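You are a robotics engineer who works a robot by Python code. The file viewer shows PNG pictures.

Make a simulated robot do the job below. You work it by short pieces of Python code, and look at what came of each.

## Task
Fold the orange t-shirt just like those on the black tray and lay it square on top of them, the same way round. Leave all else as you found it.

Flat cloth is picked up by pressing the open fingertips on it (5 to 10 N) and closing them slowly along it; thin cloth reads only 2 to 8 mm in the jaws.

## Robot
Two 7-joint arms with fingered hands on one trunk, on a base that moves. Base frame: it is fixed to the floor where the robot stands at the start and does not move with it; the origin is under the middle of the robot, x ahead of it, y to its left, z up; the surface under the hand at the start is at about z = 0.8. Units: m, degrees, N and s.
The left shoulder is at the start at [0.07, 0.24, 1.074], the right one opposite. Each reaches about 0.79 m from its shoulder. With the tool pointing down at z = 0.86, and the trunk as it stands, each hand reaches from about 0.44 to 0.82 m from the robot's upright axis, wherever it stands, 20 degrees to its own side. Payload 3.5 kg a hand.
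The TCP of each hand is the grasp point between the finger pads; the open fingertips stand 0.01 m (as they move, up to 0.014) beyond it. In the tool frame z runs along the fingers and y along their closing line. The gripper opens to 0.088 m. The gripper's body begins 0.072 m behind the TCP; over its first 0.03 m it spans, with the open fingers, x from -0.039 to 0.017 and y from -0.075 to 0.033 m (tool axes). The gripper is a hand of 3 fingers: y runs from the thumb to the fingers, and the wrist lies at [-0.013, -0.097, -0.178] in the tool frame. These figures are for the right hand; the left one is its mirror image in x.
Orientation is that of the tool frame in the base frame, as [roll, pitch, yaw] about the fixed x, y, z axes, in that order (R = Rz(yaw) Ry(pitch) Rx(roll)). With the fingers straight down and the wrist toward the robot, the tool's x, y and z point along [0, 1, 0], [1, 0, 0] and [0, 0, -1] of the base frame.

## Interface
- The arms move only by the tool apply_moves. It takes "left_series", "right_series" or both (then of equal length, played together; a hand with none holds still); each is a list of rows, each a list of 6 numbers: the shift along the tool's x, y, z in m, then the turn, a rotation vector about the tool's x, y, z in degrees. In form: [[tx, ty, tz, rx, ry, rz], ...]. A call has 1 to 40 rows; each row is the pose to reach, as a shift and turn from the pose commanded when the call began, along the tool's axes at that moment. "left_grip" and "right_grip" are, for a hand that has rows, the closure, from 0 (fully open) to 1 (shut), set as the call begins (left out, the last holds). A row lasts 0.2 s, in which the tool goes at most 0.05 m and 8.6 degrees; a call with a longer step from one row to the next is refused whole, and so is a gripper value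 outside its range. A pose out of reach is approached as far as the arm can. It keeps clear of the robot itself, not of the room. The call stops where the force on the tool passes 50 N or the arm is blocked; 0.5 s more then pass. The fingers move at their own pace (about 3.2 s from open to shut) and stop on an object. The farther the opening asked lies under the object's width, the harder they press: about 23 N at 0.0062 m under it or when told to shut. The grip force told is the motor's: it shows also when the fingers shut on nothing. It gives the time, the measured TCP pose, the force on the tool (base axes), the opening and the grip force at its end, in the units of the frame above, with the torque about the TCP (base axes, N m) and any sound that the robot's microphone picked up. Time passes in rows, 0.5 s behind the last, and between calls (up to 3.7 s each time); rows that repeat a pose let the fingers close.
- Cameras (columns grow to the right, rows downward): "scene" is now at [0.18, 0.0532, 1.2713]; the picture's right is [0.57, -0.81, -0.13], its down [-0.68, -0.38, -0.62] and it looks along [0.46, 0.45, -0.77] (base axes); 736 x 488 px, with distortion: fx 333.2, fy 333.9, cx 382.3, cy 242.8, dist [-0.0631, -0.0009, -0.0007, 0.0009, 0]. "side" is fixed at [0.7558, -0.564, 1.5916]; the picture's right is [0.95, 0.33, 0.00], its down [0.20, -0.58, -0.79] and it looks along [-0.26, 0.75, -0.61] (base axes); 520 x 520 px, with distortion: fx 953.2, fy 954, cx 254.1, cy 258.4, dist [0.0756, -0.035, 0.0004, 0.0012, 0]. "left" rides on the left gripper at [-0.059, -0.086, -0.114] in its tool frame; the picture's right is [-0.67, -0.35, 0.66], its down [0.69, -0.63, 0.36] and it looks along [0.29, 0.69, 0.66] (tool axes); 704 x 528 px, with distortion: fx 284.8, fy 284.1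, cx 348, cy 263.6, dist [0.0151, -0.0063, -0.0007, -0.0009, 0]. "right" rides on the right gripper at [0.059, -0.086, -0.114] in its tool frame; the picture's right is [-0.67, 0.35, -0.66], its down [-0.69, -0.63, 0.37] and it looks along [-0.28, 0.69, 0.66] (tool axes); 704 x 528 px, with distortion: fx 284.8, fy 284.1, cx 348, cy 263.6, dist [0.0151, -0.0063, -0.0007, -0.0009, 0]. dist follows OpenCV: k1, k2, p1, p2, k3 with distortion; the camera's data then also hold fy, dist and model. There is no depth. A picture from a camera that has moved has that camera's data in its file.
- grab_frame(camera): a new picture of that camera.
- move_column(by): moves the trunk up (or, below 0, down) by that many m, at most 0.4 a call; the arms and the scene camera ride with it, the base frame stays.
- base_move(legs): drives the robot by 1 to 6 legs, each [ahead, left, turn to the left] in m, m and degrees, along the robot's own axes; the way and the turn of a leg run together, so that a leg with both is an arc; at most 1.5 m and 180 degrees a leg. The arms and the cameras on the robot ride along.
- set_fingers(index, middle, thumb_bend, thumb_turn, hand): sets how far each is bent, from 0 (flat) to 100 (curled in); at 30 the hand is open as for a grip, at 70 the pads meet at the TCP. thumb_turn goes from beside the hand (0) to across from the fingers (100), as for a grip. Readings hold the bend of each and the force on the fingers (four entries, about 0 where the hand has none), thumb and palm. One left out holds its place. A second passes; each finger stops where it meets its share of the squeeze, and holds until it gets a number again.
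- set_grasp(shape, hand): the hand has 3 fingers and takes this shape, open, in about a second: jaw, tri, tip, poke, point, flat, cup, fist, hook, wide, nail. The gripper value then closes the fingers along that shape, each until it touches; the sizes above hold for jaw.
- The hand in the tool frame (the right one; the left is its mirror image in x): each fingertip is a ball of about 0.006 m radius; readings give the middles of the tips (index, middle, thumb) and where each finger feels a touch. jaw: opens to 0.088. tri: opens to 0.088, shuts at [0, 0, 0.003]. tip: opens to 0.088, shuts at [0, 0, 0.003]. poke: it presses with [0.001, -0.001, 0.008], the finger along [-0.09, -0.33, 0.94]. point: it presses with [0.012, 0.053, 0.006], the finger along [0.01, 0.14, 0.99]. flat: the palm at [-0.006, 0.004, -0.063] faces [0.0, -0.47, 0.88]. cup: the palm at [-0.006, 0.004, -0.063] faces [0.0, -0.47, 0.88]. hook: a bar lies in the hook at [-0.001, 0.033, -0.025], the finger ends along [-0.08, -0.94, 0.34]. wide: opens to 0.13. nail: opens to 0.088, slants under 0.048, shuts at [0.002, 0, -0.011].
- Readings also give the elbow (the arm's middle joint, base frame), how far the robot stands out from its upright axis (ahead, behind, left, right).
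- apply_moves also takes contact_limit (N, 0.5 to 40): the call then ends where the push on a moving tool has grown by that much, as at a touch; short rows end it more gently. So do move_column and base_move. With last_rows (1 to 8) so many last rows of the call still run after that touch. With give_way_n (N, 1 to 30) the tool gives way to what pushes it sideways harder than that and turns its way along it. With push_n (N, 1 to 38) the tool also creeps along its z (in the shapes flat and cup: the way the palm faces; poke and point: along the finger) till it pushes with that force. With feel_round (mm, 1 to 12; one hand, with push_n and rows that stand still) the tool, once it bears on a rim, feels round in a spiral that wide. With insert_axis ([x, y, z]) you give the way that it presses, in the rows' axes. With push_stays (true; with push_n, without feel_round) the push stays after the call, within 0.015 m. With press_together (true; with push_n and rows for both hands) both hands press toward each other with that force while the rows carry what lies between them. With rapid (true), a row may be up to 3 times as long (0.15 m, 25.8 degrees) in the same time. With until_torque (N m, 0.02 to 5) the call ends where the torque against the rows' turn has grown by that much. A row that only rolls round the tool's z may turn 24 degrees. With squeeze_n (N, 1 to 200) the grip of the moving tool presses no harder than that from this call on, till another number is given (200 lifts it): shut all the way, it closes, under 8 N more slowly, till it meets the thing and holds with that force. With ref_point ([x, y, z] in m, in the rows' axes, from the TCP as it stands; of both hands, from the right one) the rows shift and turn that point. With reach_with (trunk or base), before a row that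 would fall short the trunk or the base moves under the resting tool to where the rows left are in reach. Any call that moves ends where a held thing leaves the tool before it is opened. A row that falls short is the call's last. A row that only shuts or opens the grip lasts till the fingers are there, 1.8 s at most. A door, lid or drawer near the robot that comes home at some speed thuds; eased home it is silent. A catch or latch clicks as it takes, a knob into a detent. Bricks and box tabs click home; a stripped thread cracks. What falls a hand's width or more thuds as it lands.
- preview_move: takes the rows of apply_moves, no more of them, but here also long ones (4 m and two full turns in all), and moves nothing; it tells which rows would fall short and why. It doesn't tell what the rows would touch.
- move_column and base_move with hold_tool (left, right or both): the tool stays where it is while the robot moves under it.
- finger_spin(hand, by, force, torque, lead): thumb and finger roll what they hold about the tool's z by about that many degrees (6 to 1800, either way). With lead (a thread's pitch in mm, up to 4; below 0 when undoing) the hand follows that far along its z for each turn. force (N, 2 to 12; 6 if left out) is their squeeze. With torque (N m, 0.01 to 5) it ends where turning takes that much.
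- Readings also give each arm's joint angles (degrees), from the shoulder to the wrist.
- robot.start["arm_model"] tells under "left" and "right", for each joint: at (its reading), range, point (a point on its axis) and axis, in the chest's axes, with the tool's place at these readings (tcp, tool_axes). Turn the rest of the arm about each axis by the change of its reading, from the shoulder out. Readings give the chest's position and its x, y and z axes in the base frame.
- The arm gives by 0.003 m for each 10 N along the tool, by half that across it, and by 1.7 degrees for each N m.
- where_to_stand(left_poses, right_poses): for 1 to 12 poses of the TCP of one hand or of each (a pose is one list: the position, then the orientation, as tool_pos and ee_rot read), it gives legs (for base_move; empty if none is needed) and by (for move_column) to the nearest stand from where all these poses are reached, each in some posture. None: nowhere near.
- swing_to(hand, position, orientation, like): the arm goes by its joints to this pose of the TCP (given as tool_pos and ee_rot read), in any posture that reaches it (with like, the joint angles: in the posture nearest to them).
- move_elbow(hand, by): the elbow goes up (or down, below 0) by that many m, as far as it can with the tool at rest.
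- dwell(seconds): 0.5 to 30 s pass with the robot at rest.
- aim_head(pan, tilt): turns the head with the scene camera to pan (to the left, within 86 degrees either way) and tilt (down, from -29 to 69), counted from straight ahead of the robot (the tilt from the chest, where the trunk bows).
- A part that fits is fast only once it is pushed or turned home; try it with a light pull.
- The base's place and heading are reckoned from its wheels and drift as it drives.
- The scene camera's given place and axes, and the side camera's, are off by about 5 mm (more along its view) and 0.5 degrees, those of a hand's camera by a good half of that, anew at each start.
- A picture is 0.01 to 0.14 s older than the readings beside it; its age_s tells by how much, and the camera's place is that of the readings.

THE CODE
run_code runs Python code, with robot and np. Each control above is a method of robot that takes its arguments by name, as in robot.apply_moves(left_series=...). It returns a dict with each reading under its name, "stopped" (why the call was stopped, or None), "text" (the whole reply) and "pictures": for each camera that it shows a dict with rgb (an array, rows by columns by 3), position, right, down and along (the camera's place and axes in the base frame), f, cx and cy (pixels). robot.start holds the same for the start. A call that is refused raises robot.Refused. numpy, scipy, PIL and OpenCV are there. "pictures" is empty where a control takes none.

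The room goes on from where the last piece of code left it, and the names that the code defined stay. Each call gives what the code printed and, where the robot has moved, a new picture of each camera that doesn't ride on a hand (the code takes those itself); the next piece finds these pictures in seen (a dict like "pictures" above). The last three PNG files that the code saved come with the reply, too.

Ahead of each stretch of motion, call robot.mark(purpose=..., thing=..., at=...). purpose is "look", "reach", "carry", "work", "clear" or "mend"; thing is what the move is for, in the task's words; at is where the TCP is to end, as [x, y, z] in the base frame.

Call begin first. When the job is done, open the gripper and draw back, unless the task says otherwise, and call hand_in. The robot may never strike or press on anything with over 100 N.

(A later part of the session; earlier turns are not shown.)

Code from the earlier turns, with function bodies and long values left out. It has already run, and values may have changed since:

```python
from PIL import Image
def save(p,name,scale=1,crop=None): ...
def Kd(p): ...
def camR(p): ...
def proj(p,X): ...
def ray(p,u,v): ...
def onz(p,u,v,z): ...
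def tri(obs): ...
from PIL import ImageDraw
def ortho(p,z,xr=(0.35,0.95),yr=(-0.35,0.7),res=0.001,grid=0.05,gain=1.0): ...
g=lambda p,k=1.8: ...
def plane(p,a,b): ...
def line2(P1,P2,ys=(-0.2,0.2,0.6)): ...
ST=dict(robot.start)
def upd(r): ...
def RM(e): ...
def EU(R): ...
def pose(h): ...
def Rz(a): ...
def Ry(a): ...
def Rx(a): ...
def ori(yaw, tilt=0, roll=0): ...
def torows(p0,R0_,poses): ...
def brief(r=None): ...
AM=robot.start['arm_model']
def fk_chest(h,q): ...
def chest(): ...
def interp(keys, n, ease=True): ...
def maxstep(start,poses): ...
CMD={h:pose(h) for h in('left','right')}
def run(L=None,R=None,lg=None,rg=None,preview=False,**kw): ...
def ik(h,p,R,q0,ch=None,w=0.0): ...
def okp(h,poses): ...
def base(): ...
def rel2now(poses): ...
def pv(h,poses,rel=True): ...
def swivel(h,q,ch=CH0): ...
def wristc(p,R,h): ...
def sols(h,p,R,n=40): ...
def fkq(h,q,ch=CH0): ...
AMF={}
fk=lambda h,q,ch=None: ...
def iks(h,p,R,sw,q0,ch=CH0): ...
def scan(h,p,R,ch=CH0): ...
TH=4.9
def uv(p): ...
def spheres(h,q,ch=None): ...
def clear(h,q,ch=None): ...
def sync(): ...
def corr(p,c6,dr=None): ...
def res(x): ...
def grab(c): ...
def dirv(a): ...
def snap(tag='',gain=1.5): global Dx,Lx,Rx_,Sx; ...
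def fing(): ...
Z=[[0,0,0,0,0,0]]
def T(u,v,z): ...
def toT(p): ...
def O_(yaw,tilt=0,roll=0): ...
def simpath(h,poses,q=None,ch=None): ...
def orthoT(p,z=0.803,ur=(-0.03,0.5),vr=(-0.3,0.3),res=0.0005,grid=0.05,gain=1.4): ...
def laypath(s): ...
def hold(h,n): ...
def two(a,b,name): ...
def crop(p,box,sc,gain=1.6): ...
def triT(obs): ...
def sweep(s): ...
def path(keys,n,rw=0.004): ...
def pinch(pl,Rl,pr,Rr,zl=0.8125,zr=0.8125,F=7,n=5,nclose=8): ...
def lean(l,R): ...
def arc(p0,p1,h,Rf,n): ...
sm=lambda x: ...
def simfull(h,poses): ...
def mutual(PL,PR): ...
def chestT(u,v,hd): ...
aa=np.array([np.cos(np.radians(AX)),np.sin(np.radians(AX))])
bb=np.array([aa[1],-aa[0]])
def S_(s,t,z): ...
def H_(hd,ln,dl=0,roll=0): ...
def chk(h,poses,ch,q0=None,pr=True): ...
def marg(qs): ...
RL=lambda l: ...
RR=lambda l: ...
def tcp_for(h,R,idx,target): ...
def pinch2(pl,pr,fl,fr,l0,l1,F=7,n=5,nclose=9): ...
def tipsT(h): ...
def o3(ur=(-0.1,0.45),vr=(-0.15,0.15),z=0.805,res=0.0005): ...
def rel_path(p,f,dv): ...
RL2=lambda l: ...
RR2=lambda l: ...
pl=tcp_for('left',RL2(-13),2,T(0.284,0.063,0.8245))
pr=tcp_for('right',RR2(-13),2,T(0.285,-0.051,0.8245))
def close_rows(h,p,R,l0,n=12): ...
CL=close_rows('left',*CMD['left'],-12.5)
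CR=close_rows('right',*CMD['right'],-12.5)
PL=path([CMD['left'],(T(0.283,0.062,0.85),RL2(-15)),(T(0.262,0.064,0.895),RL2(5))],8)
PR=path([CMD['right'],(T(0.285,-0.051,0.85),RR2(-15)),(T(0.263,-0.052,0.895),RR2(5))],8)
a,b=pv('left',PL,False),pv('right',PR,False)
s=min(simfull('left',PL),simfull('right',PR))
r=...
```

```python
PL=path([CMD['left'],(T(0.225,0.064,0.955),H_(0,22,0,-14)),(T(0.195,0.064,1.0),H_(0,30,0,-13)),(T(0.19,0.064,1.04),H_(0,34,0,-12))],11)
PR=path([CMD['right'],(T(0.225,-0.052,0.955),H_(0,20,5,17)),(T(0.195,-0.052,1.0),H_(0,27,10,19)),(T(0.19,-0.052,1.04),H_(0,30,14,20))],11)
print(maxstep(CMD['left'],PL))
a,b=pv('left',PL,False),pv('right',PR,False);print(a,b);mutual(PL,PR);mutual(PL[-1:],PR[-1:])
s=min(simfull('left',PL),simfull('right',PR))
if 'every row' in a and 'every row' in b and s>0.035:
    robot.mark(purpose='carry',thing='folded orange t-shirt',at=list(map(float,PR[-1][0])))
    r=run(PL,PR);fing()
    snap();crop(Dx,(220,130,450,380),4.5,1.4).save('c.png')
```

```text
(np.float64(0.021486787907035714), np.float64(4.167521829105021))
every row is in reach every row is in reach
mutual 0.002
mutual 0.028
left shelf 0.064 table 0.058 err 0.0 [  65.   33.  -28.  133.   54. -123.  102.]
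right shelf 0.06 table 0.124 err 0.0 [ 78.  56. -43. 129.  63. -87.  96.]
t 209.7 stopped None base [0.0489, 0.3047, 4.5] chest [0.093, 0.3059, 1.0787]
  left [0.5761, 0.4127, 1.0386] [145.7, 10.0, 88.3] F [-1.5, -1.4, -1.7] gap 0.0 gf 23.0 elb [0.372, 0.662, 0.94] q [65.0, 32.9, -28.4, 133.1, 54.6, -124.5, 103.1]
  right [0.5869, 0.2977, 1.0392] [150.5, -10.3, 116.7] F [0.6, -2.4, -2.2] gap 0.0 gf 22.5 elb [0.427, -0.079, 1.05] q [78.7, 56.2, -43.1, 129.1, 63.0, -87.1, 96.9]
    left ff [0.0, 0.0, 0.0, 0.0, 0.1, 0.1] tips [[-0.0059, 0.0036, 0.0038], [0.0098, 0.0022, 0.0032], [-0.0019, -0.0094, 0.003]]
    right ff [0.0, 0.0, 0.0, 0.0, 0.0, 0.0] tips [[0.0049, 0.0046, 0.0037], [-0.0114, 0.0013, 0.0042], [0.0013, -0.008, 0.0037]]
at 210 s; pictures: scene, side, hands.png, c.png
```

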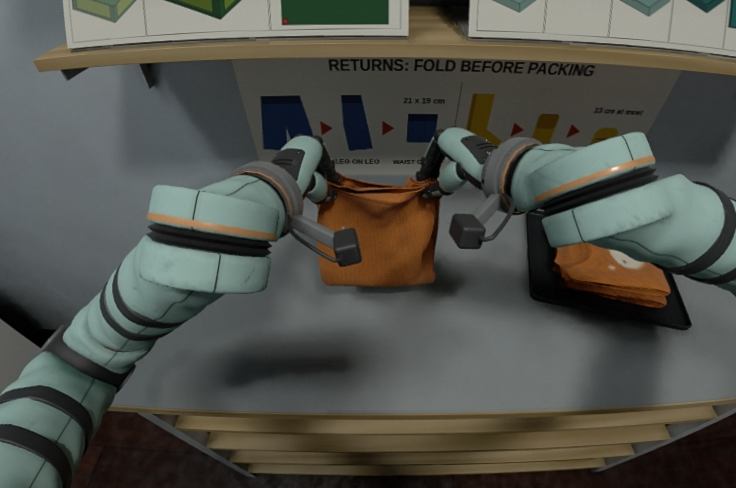

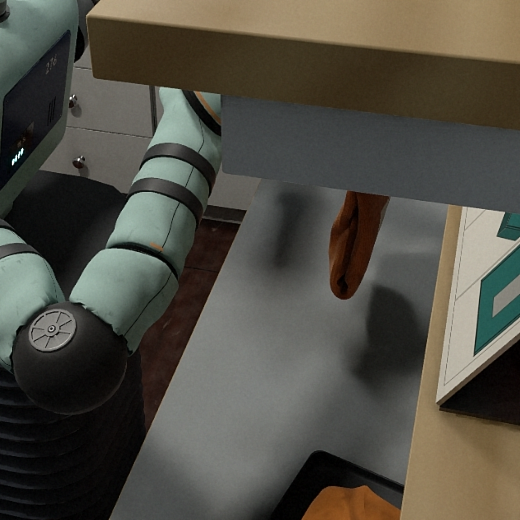

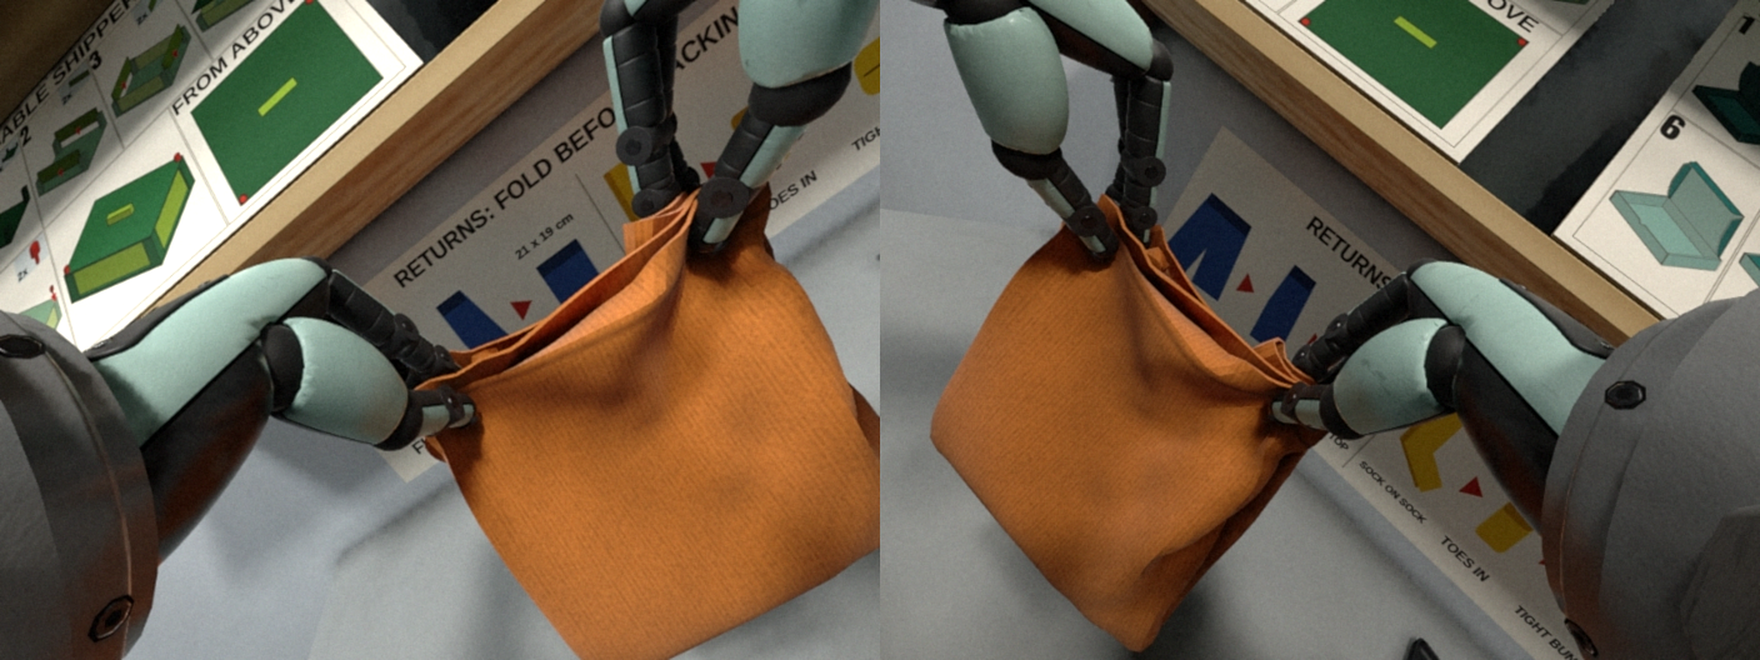

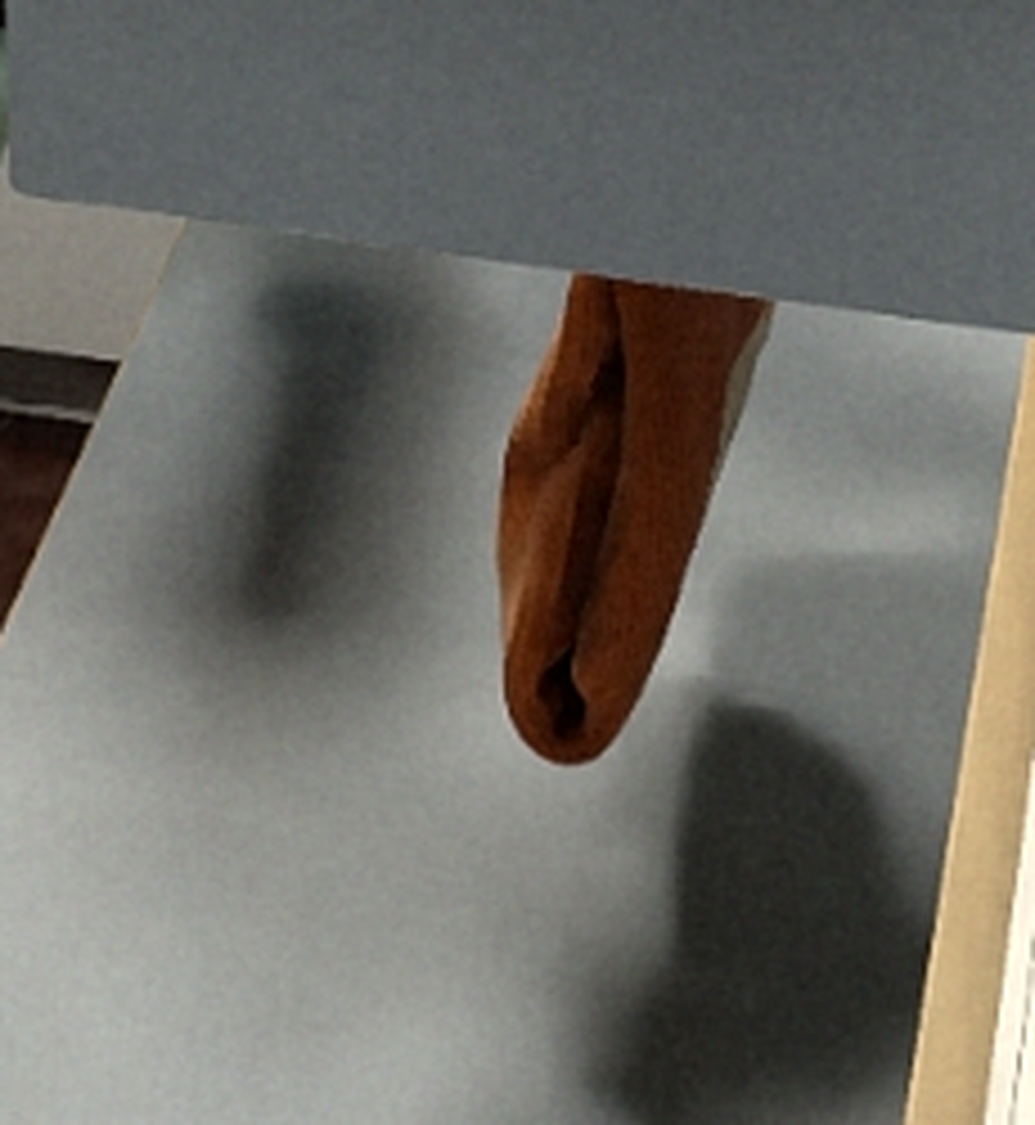

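```python
print(triT([(Dx,342,297),(Sx,433,283),(Rx_,208,519)]))
print(triT([(Sx,325,284),(Rx_,43,348),(Lx,464,527)]))
ql=np.array(ST['left_joint angles'],float);qr=np.array(ST['right_joint angles'],float)
b0,h0=base();print(toT(b0),h0-TH)
u,v,_=toT(b0);hd=h0-TH
for i in range(11):
    ch=chestT(u,v,hd)
    pl_=toT(fk('left',ql,ch)[0]);pr_=toT(fk('right',qr,ch)[0])
    print(round(u,3),round(v,3),round(hd,1),clear('left',ql,ch),clear('right',qr,ch),np.round(pl_,3),np.round(pr_,3))
    a=np.radians(hd-2);u+=(0.04*np.cos(a)+0.126*np.sin(a))/10;v+=(0.04*np.sin(a)-0.126*np.cos(a))/10;hd-=4
```

```text
(array([ 0.178 , -0.0777,  0.8698]), [array([-2.1,  1.8]), array([-1.1, -3.7]), array([-4.2,  4.9])])
(array([0.1818, 0.093 , 0.8663]), [array([-3. , -4.9]), array([ 5.3, -3.4]), array([17.8, 17.6])])
[-0.3448  0.0012  0.    ] -0.40000000000000036
-0.345 0.001 -0.4 (np.float64(0.066), np.float64(0.079)) (np.float64(0.061), np.float64(0.188)) [0.186 0.063 1.042] [ 0.187 -0.052  1.043]
-0.341 -0.012 -4.4 (np.float64(0.061), np.float64(0.079)) (np.float64(0.062), np.float64(0.189)) [0.193 0.013 1.042] [ 0.186 -0.102  1.043]
-0.339 -0.025 -8.4 (np.float64(0.058), np.float64(0.079)) (np.float64(0.067), np.float64(0.194)) [ 0.196 -0.037  1.042] [ 0.181 -0.152  1.043]
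-0.337 -0.038 -12.4 (np.float64(0.058), np.float64(0.079)) (np.float64(0.074), np.float64(0.202)) [ 0.195 -0.087  1.042] [ 0.172 -0.201  1.043]
-0.336 -0.051 -16.4 (np.float64(0.061), np.float64(0.079)) (np.float64(0.085), np.float64(0.215)) [ 0.191 -0.137  1.042] [ 0.16  -0.249  1.043]
-0.337 -0.064 -20.4 (np.float64(0.067), np.float64(0.079)) (np.float64(0.1), np.float64(0.232)) [ 0.184 -0.187  1.042] [ 0.145 -0.296  1.043]
-0.338 -0.077 -24.4 (np.float64(0.076), np.float64(0.079)) (np.float64(0.118), np.float64(0.252)) [ 0.173 -0.236  1.042] [ 0.127 -0.343  1.043]
-0.34 -0.09 -28.4 (np.float64(0.089), np.float64(0.079)) (np.float64(0.139), np.float64(0.27)) [ 0.158 -0.285  1.042] [ 0.105 -0.387  1.043]
-0.343 -0.103 -32.4 (np.float64(0.105), np.float64(0.079)) (np.float64(0.164), np.float64(0.279)) [ 0.141 -0.332  1.042] [ 0.08  -0.431  1.043]
-0.346 -0.116 -36.4 (np.float64(0.125), np.float64(0.079)) (np.float64(0.191), np.float64(0.279)) [ 0.12  -0.378  1.042] [ 0.053 -0.472  1.043]
-0.351 -0.128 -40.4 (np.float64(0.148), np.float64(0.079)) (np.float64(0.222), np.float64(0.279)) [ 0.096 -0.422  1.042] [ 0.022 -0.511  1.043]
at 210 s; pictures: none, as the robot has not moved
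```

```python
robot.mark(purpose='carry',thing='folded orange t-shirt',at=list(map(float,T(0.025,-0.51,1.04))))
r=upd(robot.base_move(legs=[[0.043,-0.127,-40]]));brief(r);sync()
b0,h0=base();print(toT(b0),h0-TH)
snap()
Image.fromarray(g(Sx,1.3).astype(np.uint8)).resize((1472,976),Image.LANCZOS).save('sc.png')
o3((0.05,0.45),(-0.62,-0.22),0.836,0.00065)
```

```text
t 212.4 stopped None base [0.059, 0.1729, -35.2] chest [0.0932, 0.1438, 1.0787]
  left [0.5334, -0.083, 1.0386] [145.6, 10.1, 48.5] F [-2.5, 0.0, -1.8] gap 0.0 gf 23.1 elb [0.535, 0.239, 0.94] q [64.9, 32.9, -28.4, 133.0, 54.4, -124.3, 103.0]
  right [0.4677, -0.178, 1.0394] [150.5, -10.3, 77.0] F [0.0, -3.4, 0.4] gap 0.0 gf 22.7 elb [0.104, -0.366, 1.05] q [78.6, 56.2, -43.0, 129.2, 63.0, -87.0, 97.0]
[-0.346 -0.131  0.   ] -40.1
at 212 s; pictures: scene, side, hands.png, sc.png, o.png
```

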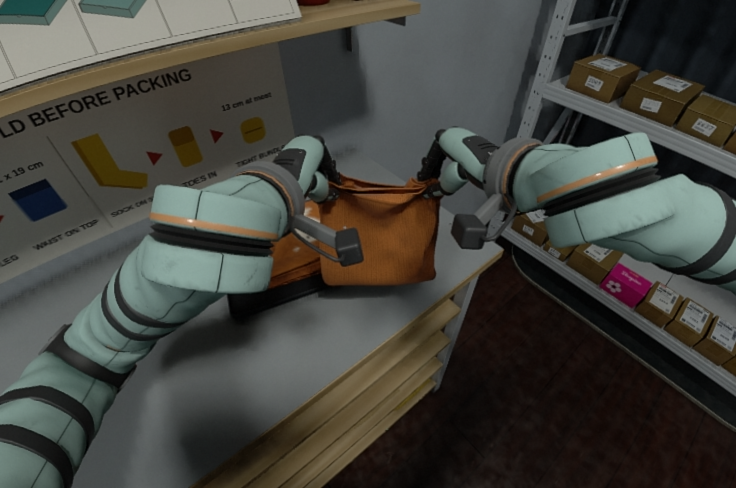

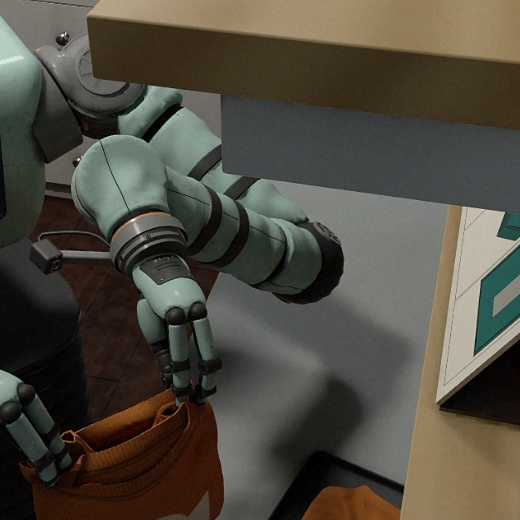

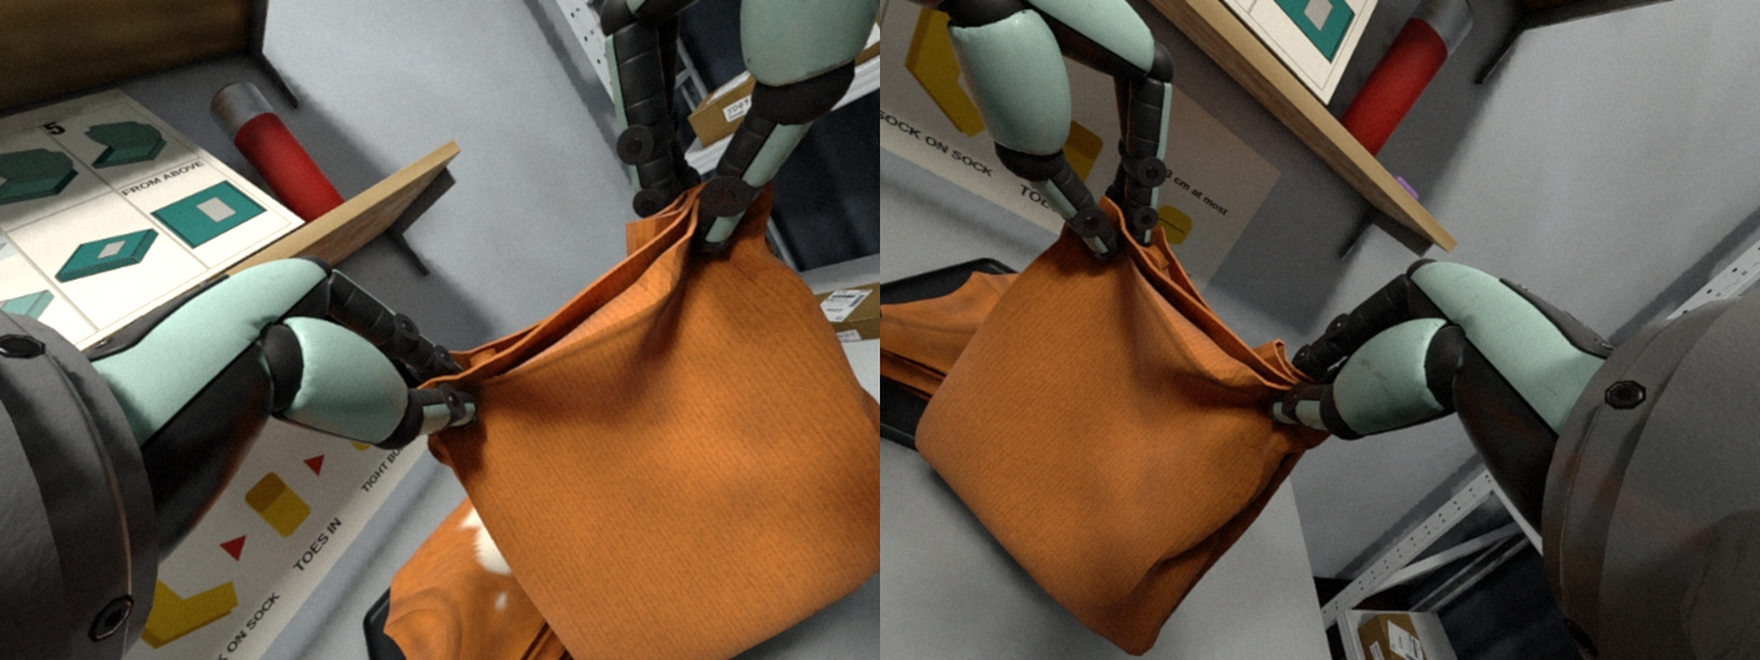

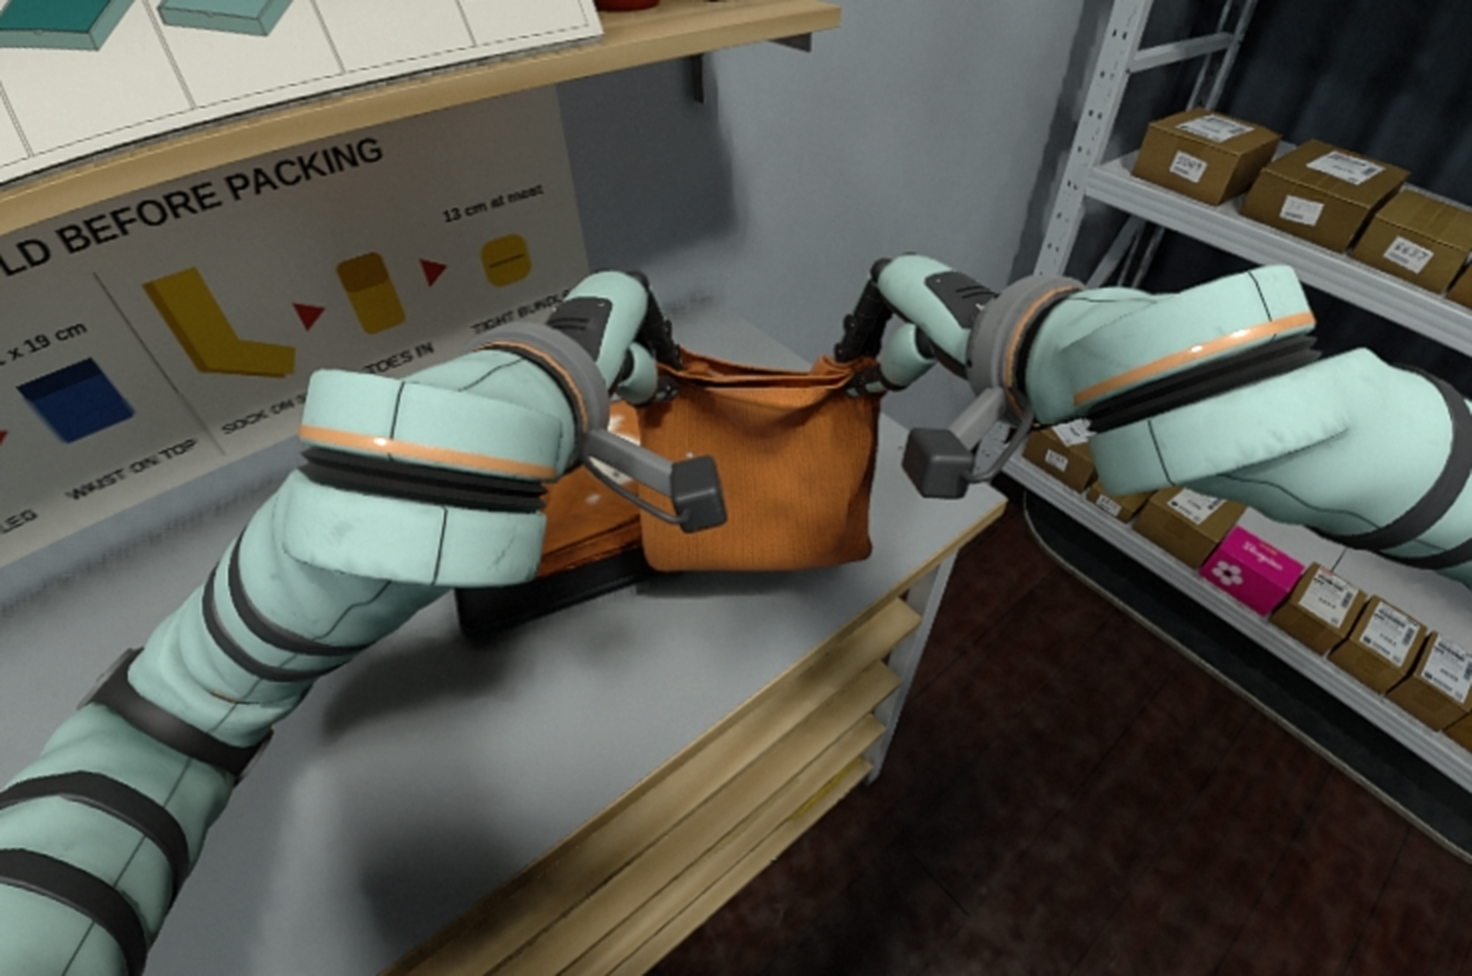

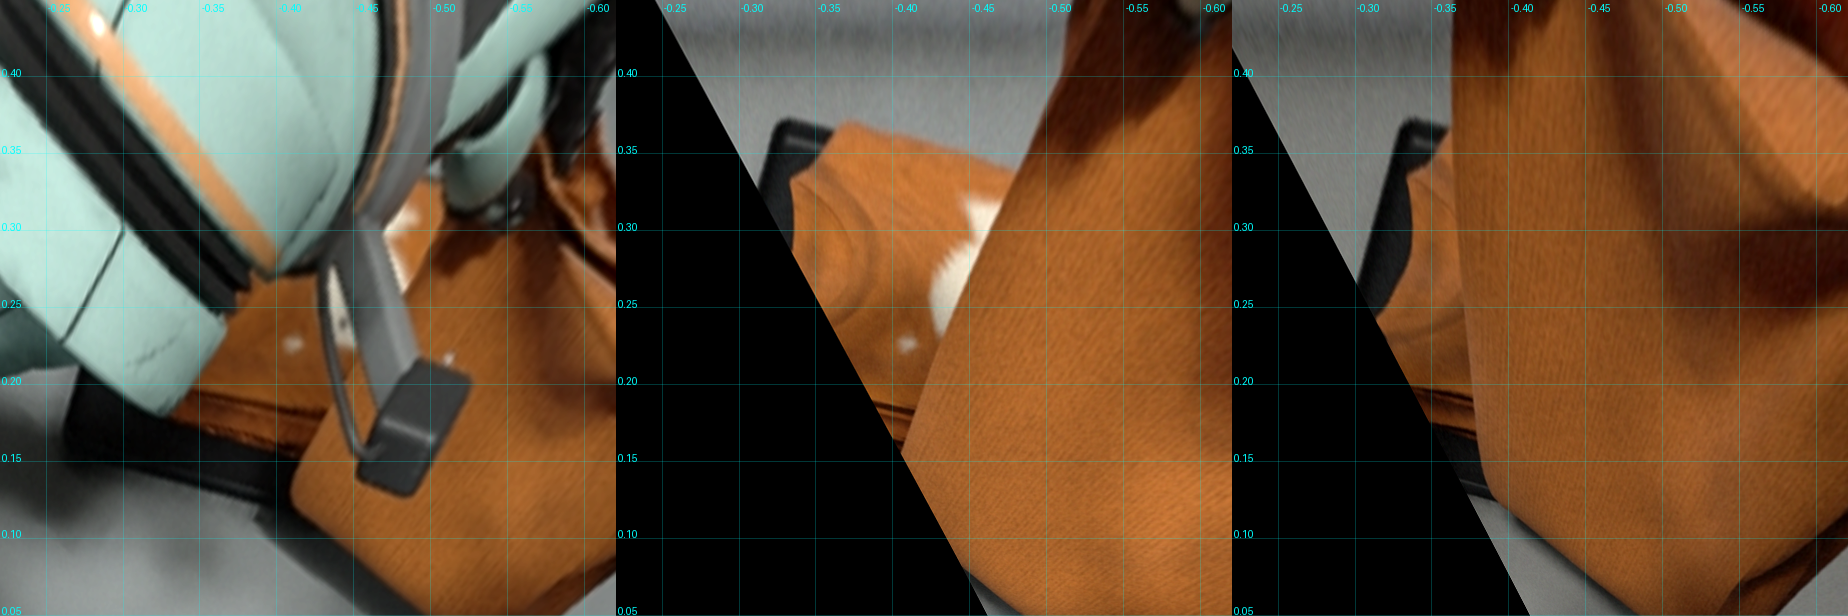

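```python
Cc=np.array([0.288,-0.324])
def toS(p):
    q=toT(p);d=q[:2]-Cc;return np.array([d@aa,d@bb,q[2]])
def G_(hd,ln,yaw=0,dl=0,roll=0): return Rz(yaw)@H_(hd,ln,dl,roll)
def both(s,t,z,hd,fl,fr,w=0.058):
    c=S_(s,t,z);d=Rz(hd+TH)@np.array([0,w,0])
    return (c+d,G_(hd,*fl)),(c-d,G_(hd,*fr))
print(toS((CMD['left'][0]+CMD['right'][0])/2),np.linalg.norm(CMD['left'][0]-CMD['right'][0]))
def plan(yl,yr,rr,lr=25):
    K=[both(-0.203,-0.125,1.034,-72,(50,0.5*yl,0,-10),(30,0.4*yr,10,21)),
       both(-0.208,-0.055,1.026,-94,(60,yl,0,-9),(30,0.85*yr,10,22)),
       both(-0.205,-0.002,1.022,-103,(62,yl,0,-8),(30,yr,10,23))]
    K2=[both(-0.186,-0.002,1.005,-103,(60,yl,0,-8),(30,yr,10,23)),
        both(-0.125,-0.002,0.957,-103,(52,yl*0.9,0,-8),(29,yr,10,(23+rr)/2)),
        both(-0.065,-0.002,0.90,-103,(44,yl*0.7,0,-7),(lr+2,yr*0.95,10,rr-2)),
        both(-0.033,-0.002,0.866,-103,(40,yl*0.6,0,-7),(lr,yr*0.9,10,rr))]
    return K,K2
for yl,yr,rr in [(15,25,30),(15,35,30),(8,20,35)]:
    K,K2=plan(yl,yr,rr)
    PL=path([CMD['left']]+[k[0] for k in K],14);PR=path([CMD['right']]+[k[1] for k in K],14)
    QL=path([PL[-1]]+[k[0] for k in K2],14);QR=path([PR[-1]]+[k[1] for k in K2],14)
    print('---',yl,yr,rr,maxstep(CMD['left'],PL+QL),maxstep(CMD['right'],PR+QR))
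    for h,P in(('left',PL+QL),('right',PR+QR)):
        E,A,c,qs=chk(h,P,None);print(h,round(E,4),c,marg(qs),np.round(qs[13]),np.round(qs[-1]),pv(h,P,False))
    mutual(PL+QL,PR+QR)
```

```text
[-0.1927 -0.1812  1.039 ] 0.11550813824142434
--- 15 25 30 (np.float64(0.022661839949393317), np.float64(5.700702123115229)) (np.float64(0.02213932224946115), np.float64(5.204952609317416))
left 0.0 [0.039 0.073] 12.0 [ 87.  49. -73.  54.  17.  41.  56.] [ 80.  63. -89.  55.   1.  60.  58.] every row is in reach
right 0.0 [0.096 0.098] 13.0 [  97.   18.  -60.   83.   54. -121.  137.] [  91.  -10.  -73.   58.   41. -111.  156.] right hand would fall short: row 11, 12, 13, 14, 15, 16, 17, 18, 19, 20, 21, 22, 23, 24, 25, 26, 27, 28 (row 11: the arm would meet the other arm; short by 0.012 m and 1.0 degrees; no clear posture reaches the last pose from here; it does with the base 0.071 m ahead and 0.071 to the left; it does with the tool turned by [12.0, -3.0, 9.0] degrees about the base axes; with reach_with the robot looks for a place from which the rows are in reach)
mutual 0.027
--- 15 35 30 (np.float64(0.022661839949393317), np.float64(5.700702123115229)) (np.float64(0.022142118794461603), np.float64(4.579506498799726))
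left 0.0 [0.039 0.073] 12.0 [ 87.  49. -73.  54.  17.  41.  56.] [ 80.  63. -89.  55.   1.  60.  58.] every row is in reach
right 0.0 [0.093 0.098] 15.0 [  94.   23.  -58.   89.   50. -109.  126.] [  88.   -5.  -71.   67.   34. -104.  147.] right hand would fall short: row 13, 14, 15, 16, 17, 18, 19, 20, 21, 22, 23, 24, 25, 26, 27, 28 (row 13: the arm would meet the other arm; short by 0.005 m and 0.0 degrees; another posture of the arm reaches the last pose; with reach_with the robot looks for a place from which the rows are in reach)
mutual 0.027
--- 8 20 35 (np.float64(0.02201980542865873), np.float64(6.22025859423951)) (np.float64(0.022073206726637304), np.float64(5.543419113245988))
left 0.0 [0.038 0.073] 12.0 [ 92.  44. -83.  40.  13.  59.  56.] [ 83.  60. -95.  48.   0.  70.  54.] every row is in reach
right 0.0 [0.096 0.094] 9.0 [  98.   16.  -60.   79.   57. -127.  143.] [  92.  -11.  -75.   57.   41. -112.  163.] right hand would fall short: row 9, 10, 11, 12, 13, 14, 15, 16, 17, 18, 19, 20, 21, 22, 23, 24, 25, 26, 27, 28 (row 9: the arm would meet the other arm; short by 0.018 m and 3.0 degrees; no clear posture reaches the last pose from here; it does with the base 0.071 m ahead and 0.071 to the left; it does with the tool turned by [11.0, -4.0, 9.0] degrees about the base axes; with reach_with the robot looks for a place from which the rows are in reach)
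mutual 0.027
at 212 s; pictures: scene, side
```

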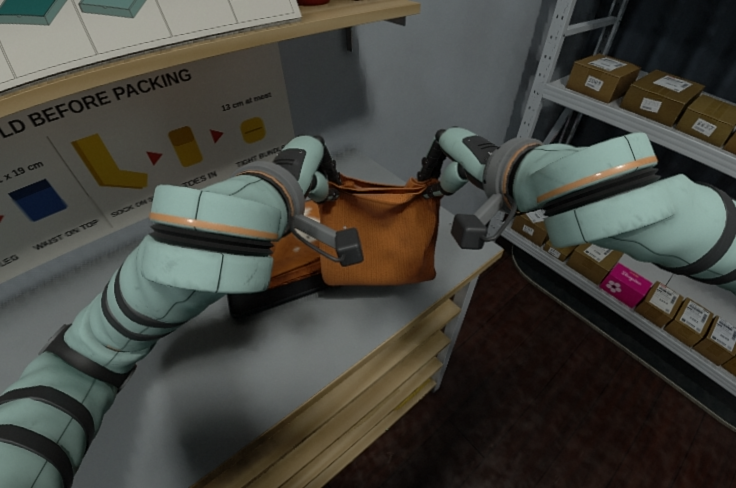

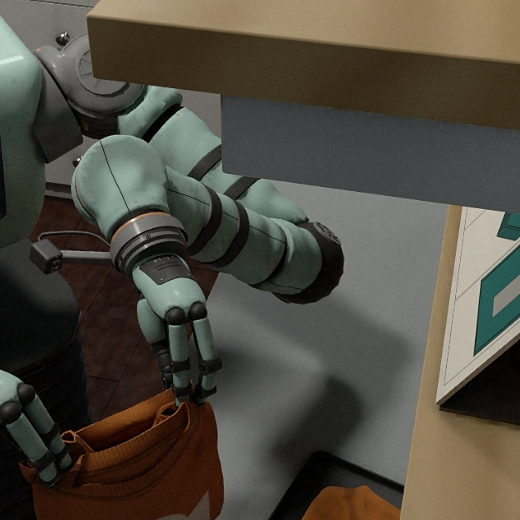

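```python
K,K2=plan(15,28,30)
PL=path([CMD['left']]+[k[0] for k in K],14);PR=path([CMD['right']]+[k[1] for k in K],14)
QL=path([PL[-1]]+[k[0] for k in K2],14);QR=path([PR[-1]]+[k[1] for k in K2],14)
run(PL+QL,PR+QR,preview=True)
E,A,c,qs=chk('left',PL+QL,None)
for q in qs: 
    pts=fk('left',q)[2];print(np.round(q).astype(int),np.round(toT(pts[3]),3),clear('left',q),round(swivel('left',q,chest())))
print(np.round(AMF['left']['p'],3));print(AM['left'].keys());print(np.round(AM['left']['axis'],2),AM['left']['at'])
```

```text
every row is in reach
left fingertips at the last pose, as now bent (base frame): [[0.751, -0.011, 0.866], [0.767, -0.009, 0.863], [0.754, -0.002, 0.859]]
right fingertips at the last pose, as now bent (base frame): [[0.651, 0.01, 0.867], [0.638, 0.003, 0.86], [0.643, 0.017, 0.86]]
[  64   35  -29  132   51 -116   99] [ 0.139 -0.094  0.941] (np.float64(0.137), np.float64(0.079)) 50
[  63   38  -29  131   48 -107   94] [ 0.144 -0.08   0.943] (np.float64(0.132), np.float64(0.081)) 52
[ 61  41 -29 130  44 -96  88] [ 0.147 -0.064  0.944] (np.float64(0.124), np.float64(0.082)) 53
[ 60  44 -28 127  40 -83  81] [ 0.15  -0.048  0.945] (np.float64(0.115), np.float64(0.083)) 55
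[ 58  46 -28 123  37 -69  74] [ 0.152 -0.034  0.947] (np.float64(0.105), np.float64(0.085)) 56
[ 58  48 -29 118  36 -54  66] [ 0.155 -0.023  0.951] (np.float64(0.089), np.float64(0.089)) 58
[ 58  50 -31 112  35 -40  59] [ 0.158 -0.018  0.959] (np.float64(0.073), np.float64(0.097)) 60
[ 61  52 -34 105  36 -26  52] [ 0.163 -0.019  0.971] (np.float64(0.058), np.float64(0.109)) 64
[ 65  54 -42  96  36 -12  48] [ 0.17  -0.023  0.992] (np.float64(0.047), np.float64(0.13)) 70
[ 72  56 -51  87  33   3  47] [ 0.176 -0.033  1.016] (np.float64(0.041), np.float64(0.154)) 78
[ 78  56 -60  78  29  16  50] [ 0.179 -0.047  1.037] (np.float64(0.039), np.float64(0.164)) 84
[ 82  54 -67  69  24  26  53] [ 0.179 -0.065  1.049] (np.float64(0.041), np.float64(0.161)) 89
[ 85  51 -71  61  20  35  55] [ 0.176 -0.082  1.055] (np.float64(0.043), np.float64(0.158)) 92
[ 87  49 -73  54  17  41  56] [ 0.173 -0.096  1.057] (np.float64(0.044), np.float64(0.156)) 93
[ 86  50 -73  55  17  41  56] [ 0.175 -0.09   1.056] (np.float64(0.049), np.float64(0.153)) 94
[ 86  51 -74  57  17  41  56] [ 0.176 -0.083  1.055] (np.float64(0.052), np.float64(0.148)) 95
[ 85  53 -75  58  16  42  56] [ 0.178 -0.073  1.056] (np.float64(0.053), np.float64(0.143)) 96
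[ 85  55 -76  59  15  43  57] [ 0.18  -0.063  1.057] (np.float64(0.053), np.float64(0.139)) 98
[ 84  57 -78  60  14  44  58] [ 0.181 -0.053  1.059] (np.float64(0.053), np.float64(0.134)) 100
[ 84  59 -80  61  13  45  59] [ 0.182 -0.043  1.061] (np.float64(0.053), np.float64(0.128)) 102
[ 84  60 -82  61  11  47  59] [ 0.182 -0.035  1.062] (np.float64(0.053), np.float64(0.122)) 104
[ 83  62 -83  61   9  49  59] [ 0.183 -0.028  1.061] (np.float64(0.054), np.float64(0.114)) 106
[ 83  62 -85  60   7  51  59] [ 0.183 -0.023  1.061] (np.float64(0.055), np.float64(0.107)) 108
[ 82  63 -86  60   6  53  59] [ 0.183 -0.019  1.059] (np.float64(0.057), np.float64(0.099)) 110
[ 81  63 -87  58   4  55  59] [ 0.182 -0.016  1.057] (np.float64(0.059), np.float64(0.091)) 111
[ 81  63 -88  57   3  57  58] [ 0.182 -0.014  1.055] (np.float64(0.062), np.float64(0.083)) 112
[ 80  63 -89  56   2  59  58] [ 0.182 -0.014  1.053] (np.float64(0.064), np.float64(0.077)) 113
[ 80  63 -89  55   1  60  58] [ 0.182 -0.013  1.051] (np.float64(0.066), np.float64(0.073)) 114
[[ 0.037  0.171  0.001]
 [ 0.03   0.238  0.002]
 [ 0.014  0.326 -0.012]
 [ 0.003  0.538 -0.032]
 [ 0.084  0.516  0.014]
 [ 0.228  0.417  0.099]
 [ 0.271  0.417  0.064]]
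dict_keys(['at', 'range', 'point', 'axis', 'slides', 'tcp', 'tool_axes'])
[[ 0.   -0.95 -0.3 ]
 [ 0.93  0.11 -0.34]
 [ 0.17 -0.97  0.16]
 [ 0.48 -0.06 -0.88]
 [-0.74  0.51 -0.44]
 [-0.85 -0.47 -0.24]
 [-0.77 -0.    0.64]] [-21.31, 79.07, 47.81, 133.73, 101.02, -86.93, 57.48]
at 212 s; pictures: scene, side
```

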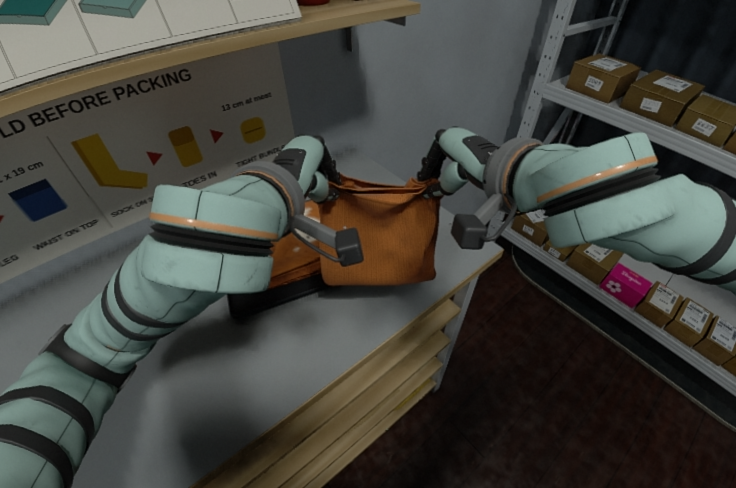

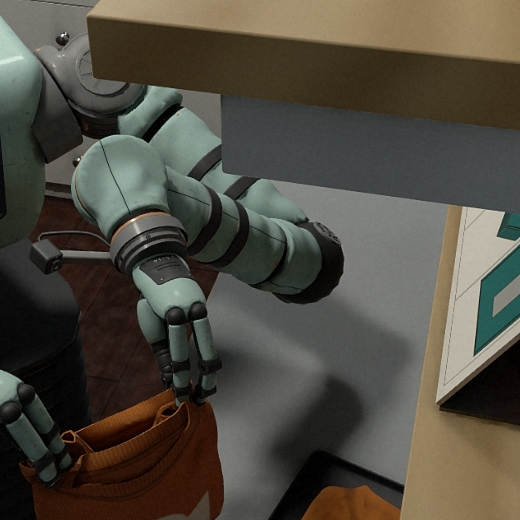

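```python
for i in [0,6,8,9,10,11,13,16,27]:
    q=qs[i];p,R,pts=fk('left',q);W=wristc(p,R,'left')
    print(i,'W',np.round(toT(W),3),'p5',np.round(toT(pts[5]),3),'p6',np.round(toT(pts[6]),3),'tcp',np.round(toT(p),3))
q=np.array(ST['left_joint angles'],float);p,R,pts=fk('left',q)
im=Image.fromarray(g(Dx,1.2).astype(np.uint8)).resize((1040,1040));d=ImageDraw.Draw(im)
im2=Image.fromarray(g(Sx,1.2).astype(np.uint8)).resize((1472,976));d2=ImageDraw.Draw(im2)
for P_,dd,f in((Dx,d,953),(Sx,d2,333)):
    for c,r in spheres('left',q)+[(pts[5],0.005),(pts[6],0.003)]:
        w=proj(P_,np.array([c]))[0]*2;rr=2*f*r/np.linalg.norm(c-np.array(P_['position']))
        dd.ellipse([w[0]-rr,w[1]-rr,w[0]+rr,w[1]+rr],outline=(255,0,0))
im.save('a.png');im2.save('b.png')
```

```text
0 W [ 0.009 -0.275  1.123] p5 [ 0.009 -0.275  1.123] p6 [ 0.042 -0.316  1.107] tcp [ 0.109 -0.43   1.038]
6 W [ 0.145 -0.284  1.066] p5 [ 0.145 -0.285  1.066] p6 [ 0.159 -0.338  1.065] tcp [ 0.184 -0.481  1.033]
8 W [ 0.207 -0.303  1.043] p5 [ 0.207 -0.303  1.043] p6 [ 0.215 -0.358  1.047] tcp [ 0.221 -0.505  1.029]
9 W [ 0.238 -0.313  1.032] p5 [ 0.238 -0.313  1.032] p6 [ 0.242 -0.367  1.038] tcp [ 0.24  -0.516  1.027]
10 W [ 0.267 -0.32   1.026] p5 [ 0.267 -0.321  1.026] p6 [ 0.268 -0.375  1.034] tcp [ 0.258 -0.523  1.025]
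11 W [ 0.293 -0.327  1.023] p5 [ 0.292 -0.327  1.023] p6 [ 0.291 -0.382  1.031] tcp [ 0.274 -0.529  1.024]
13 W [ 0.327 -0.336  1.018] p5 [ 0.327 -0.336  1.018] p6 [ 0.323 -0.39   1.027] tcp [ 0.296 -0.536  1.022]
16 W [ 0.334 -0.309  1.005] p5 [ 0.334 -0.31   1.005] p6 [ 0.329 -0.364  1.011] tcp [ 0.303 -0.51   0.998]
27 W [ 0.383 -0.185  0.938] p5 [ 0.382 -0.185  0.938] p6 [ 0.373 -0.238  0.926] tcp [ 0.335 -0.369  0.866]
at 212 s; pictures: a.png, b.png
```

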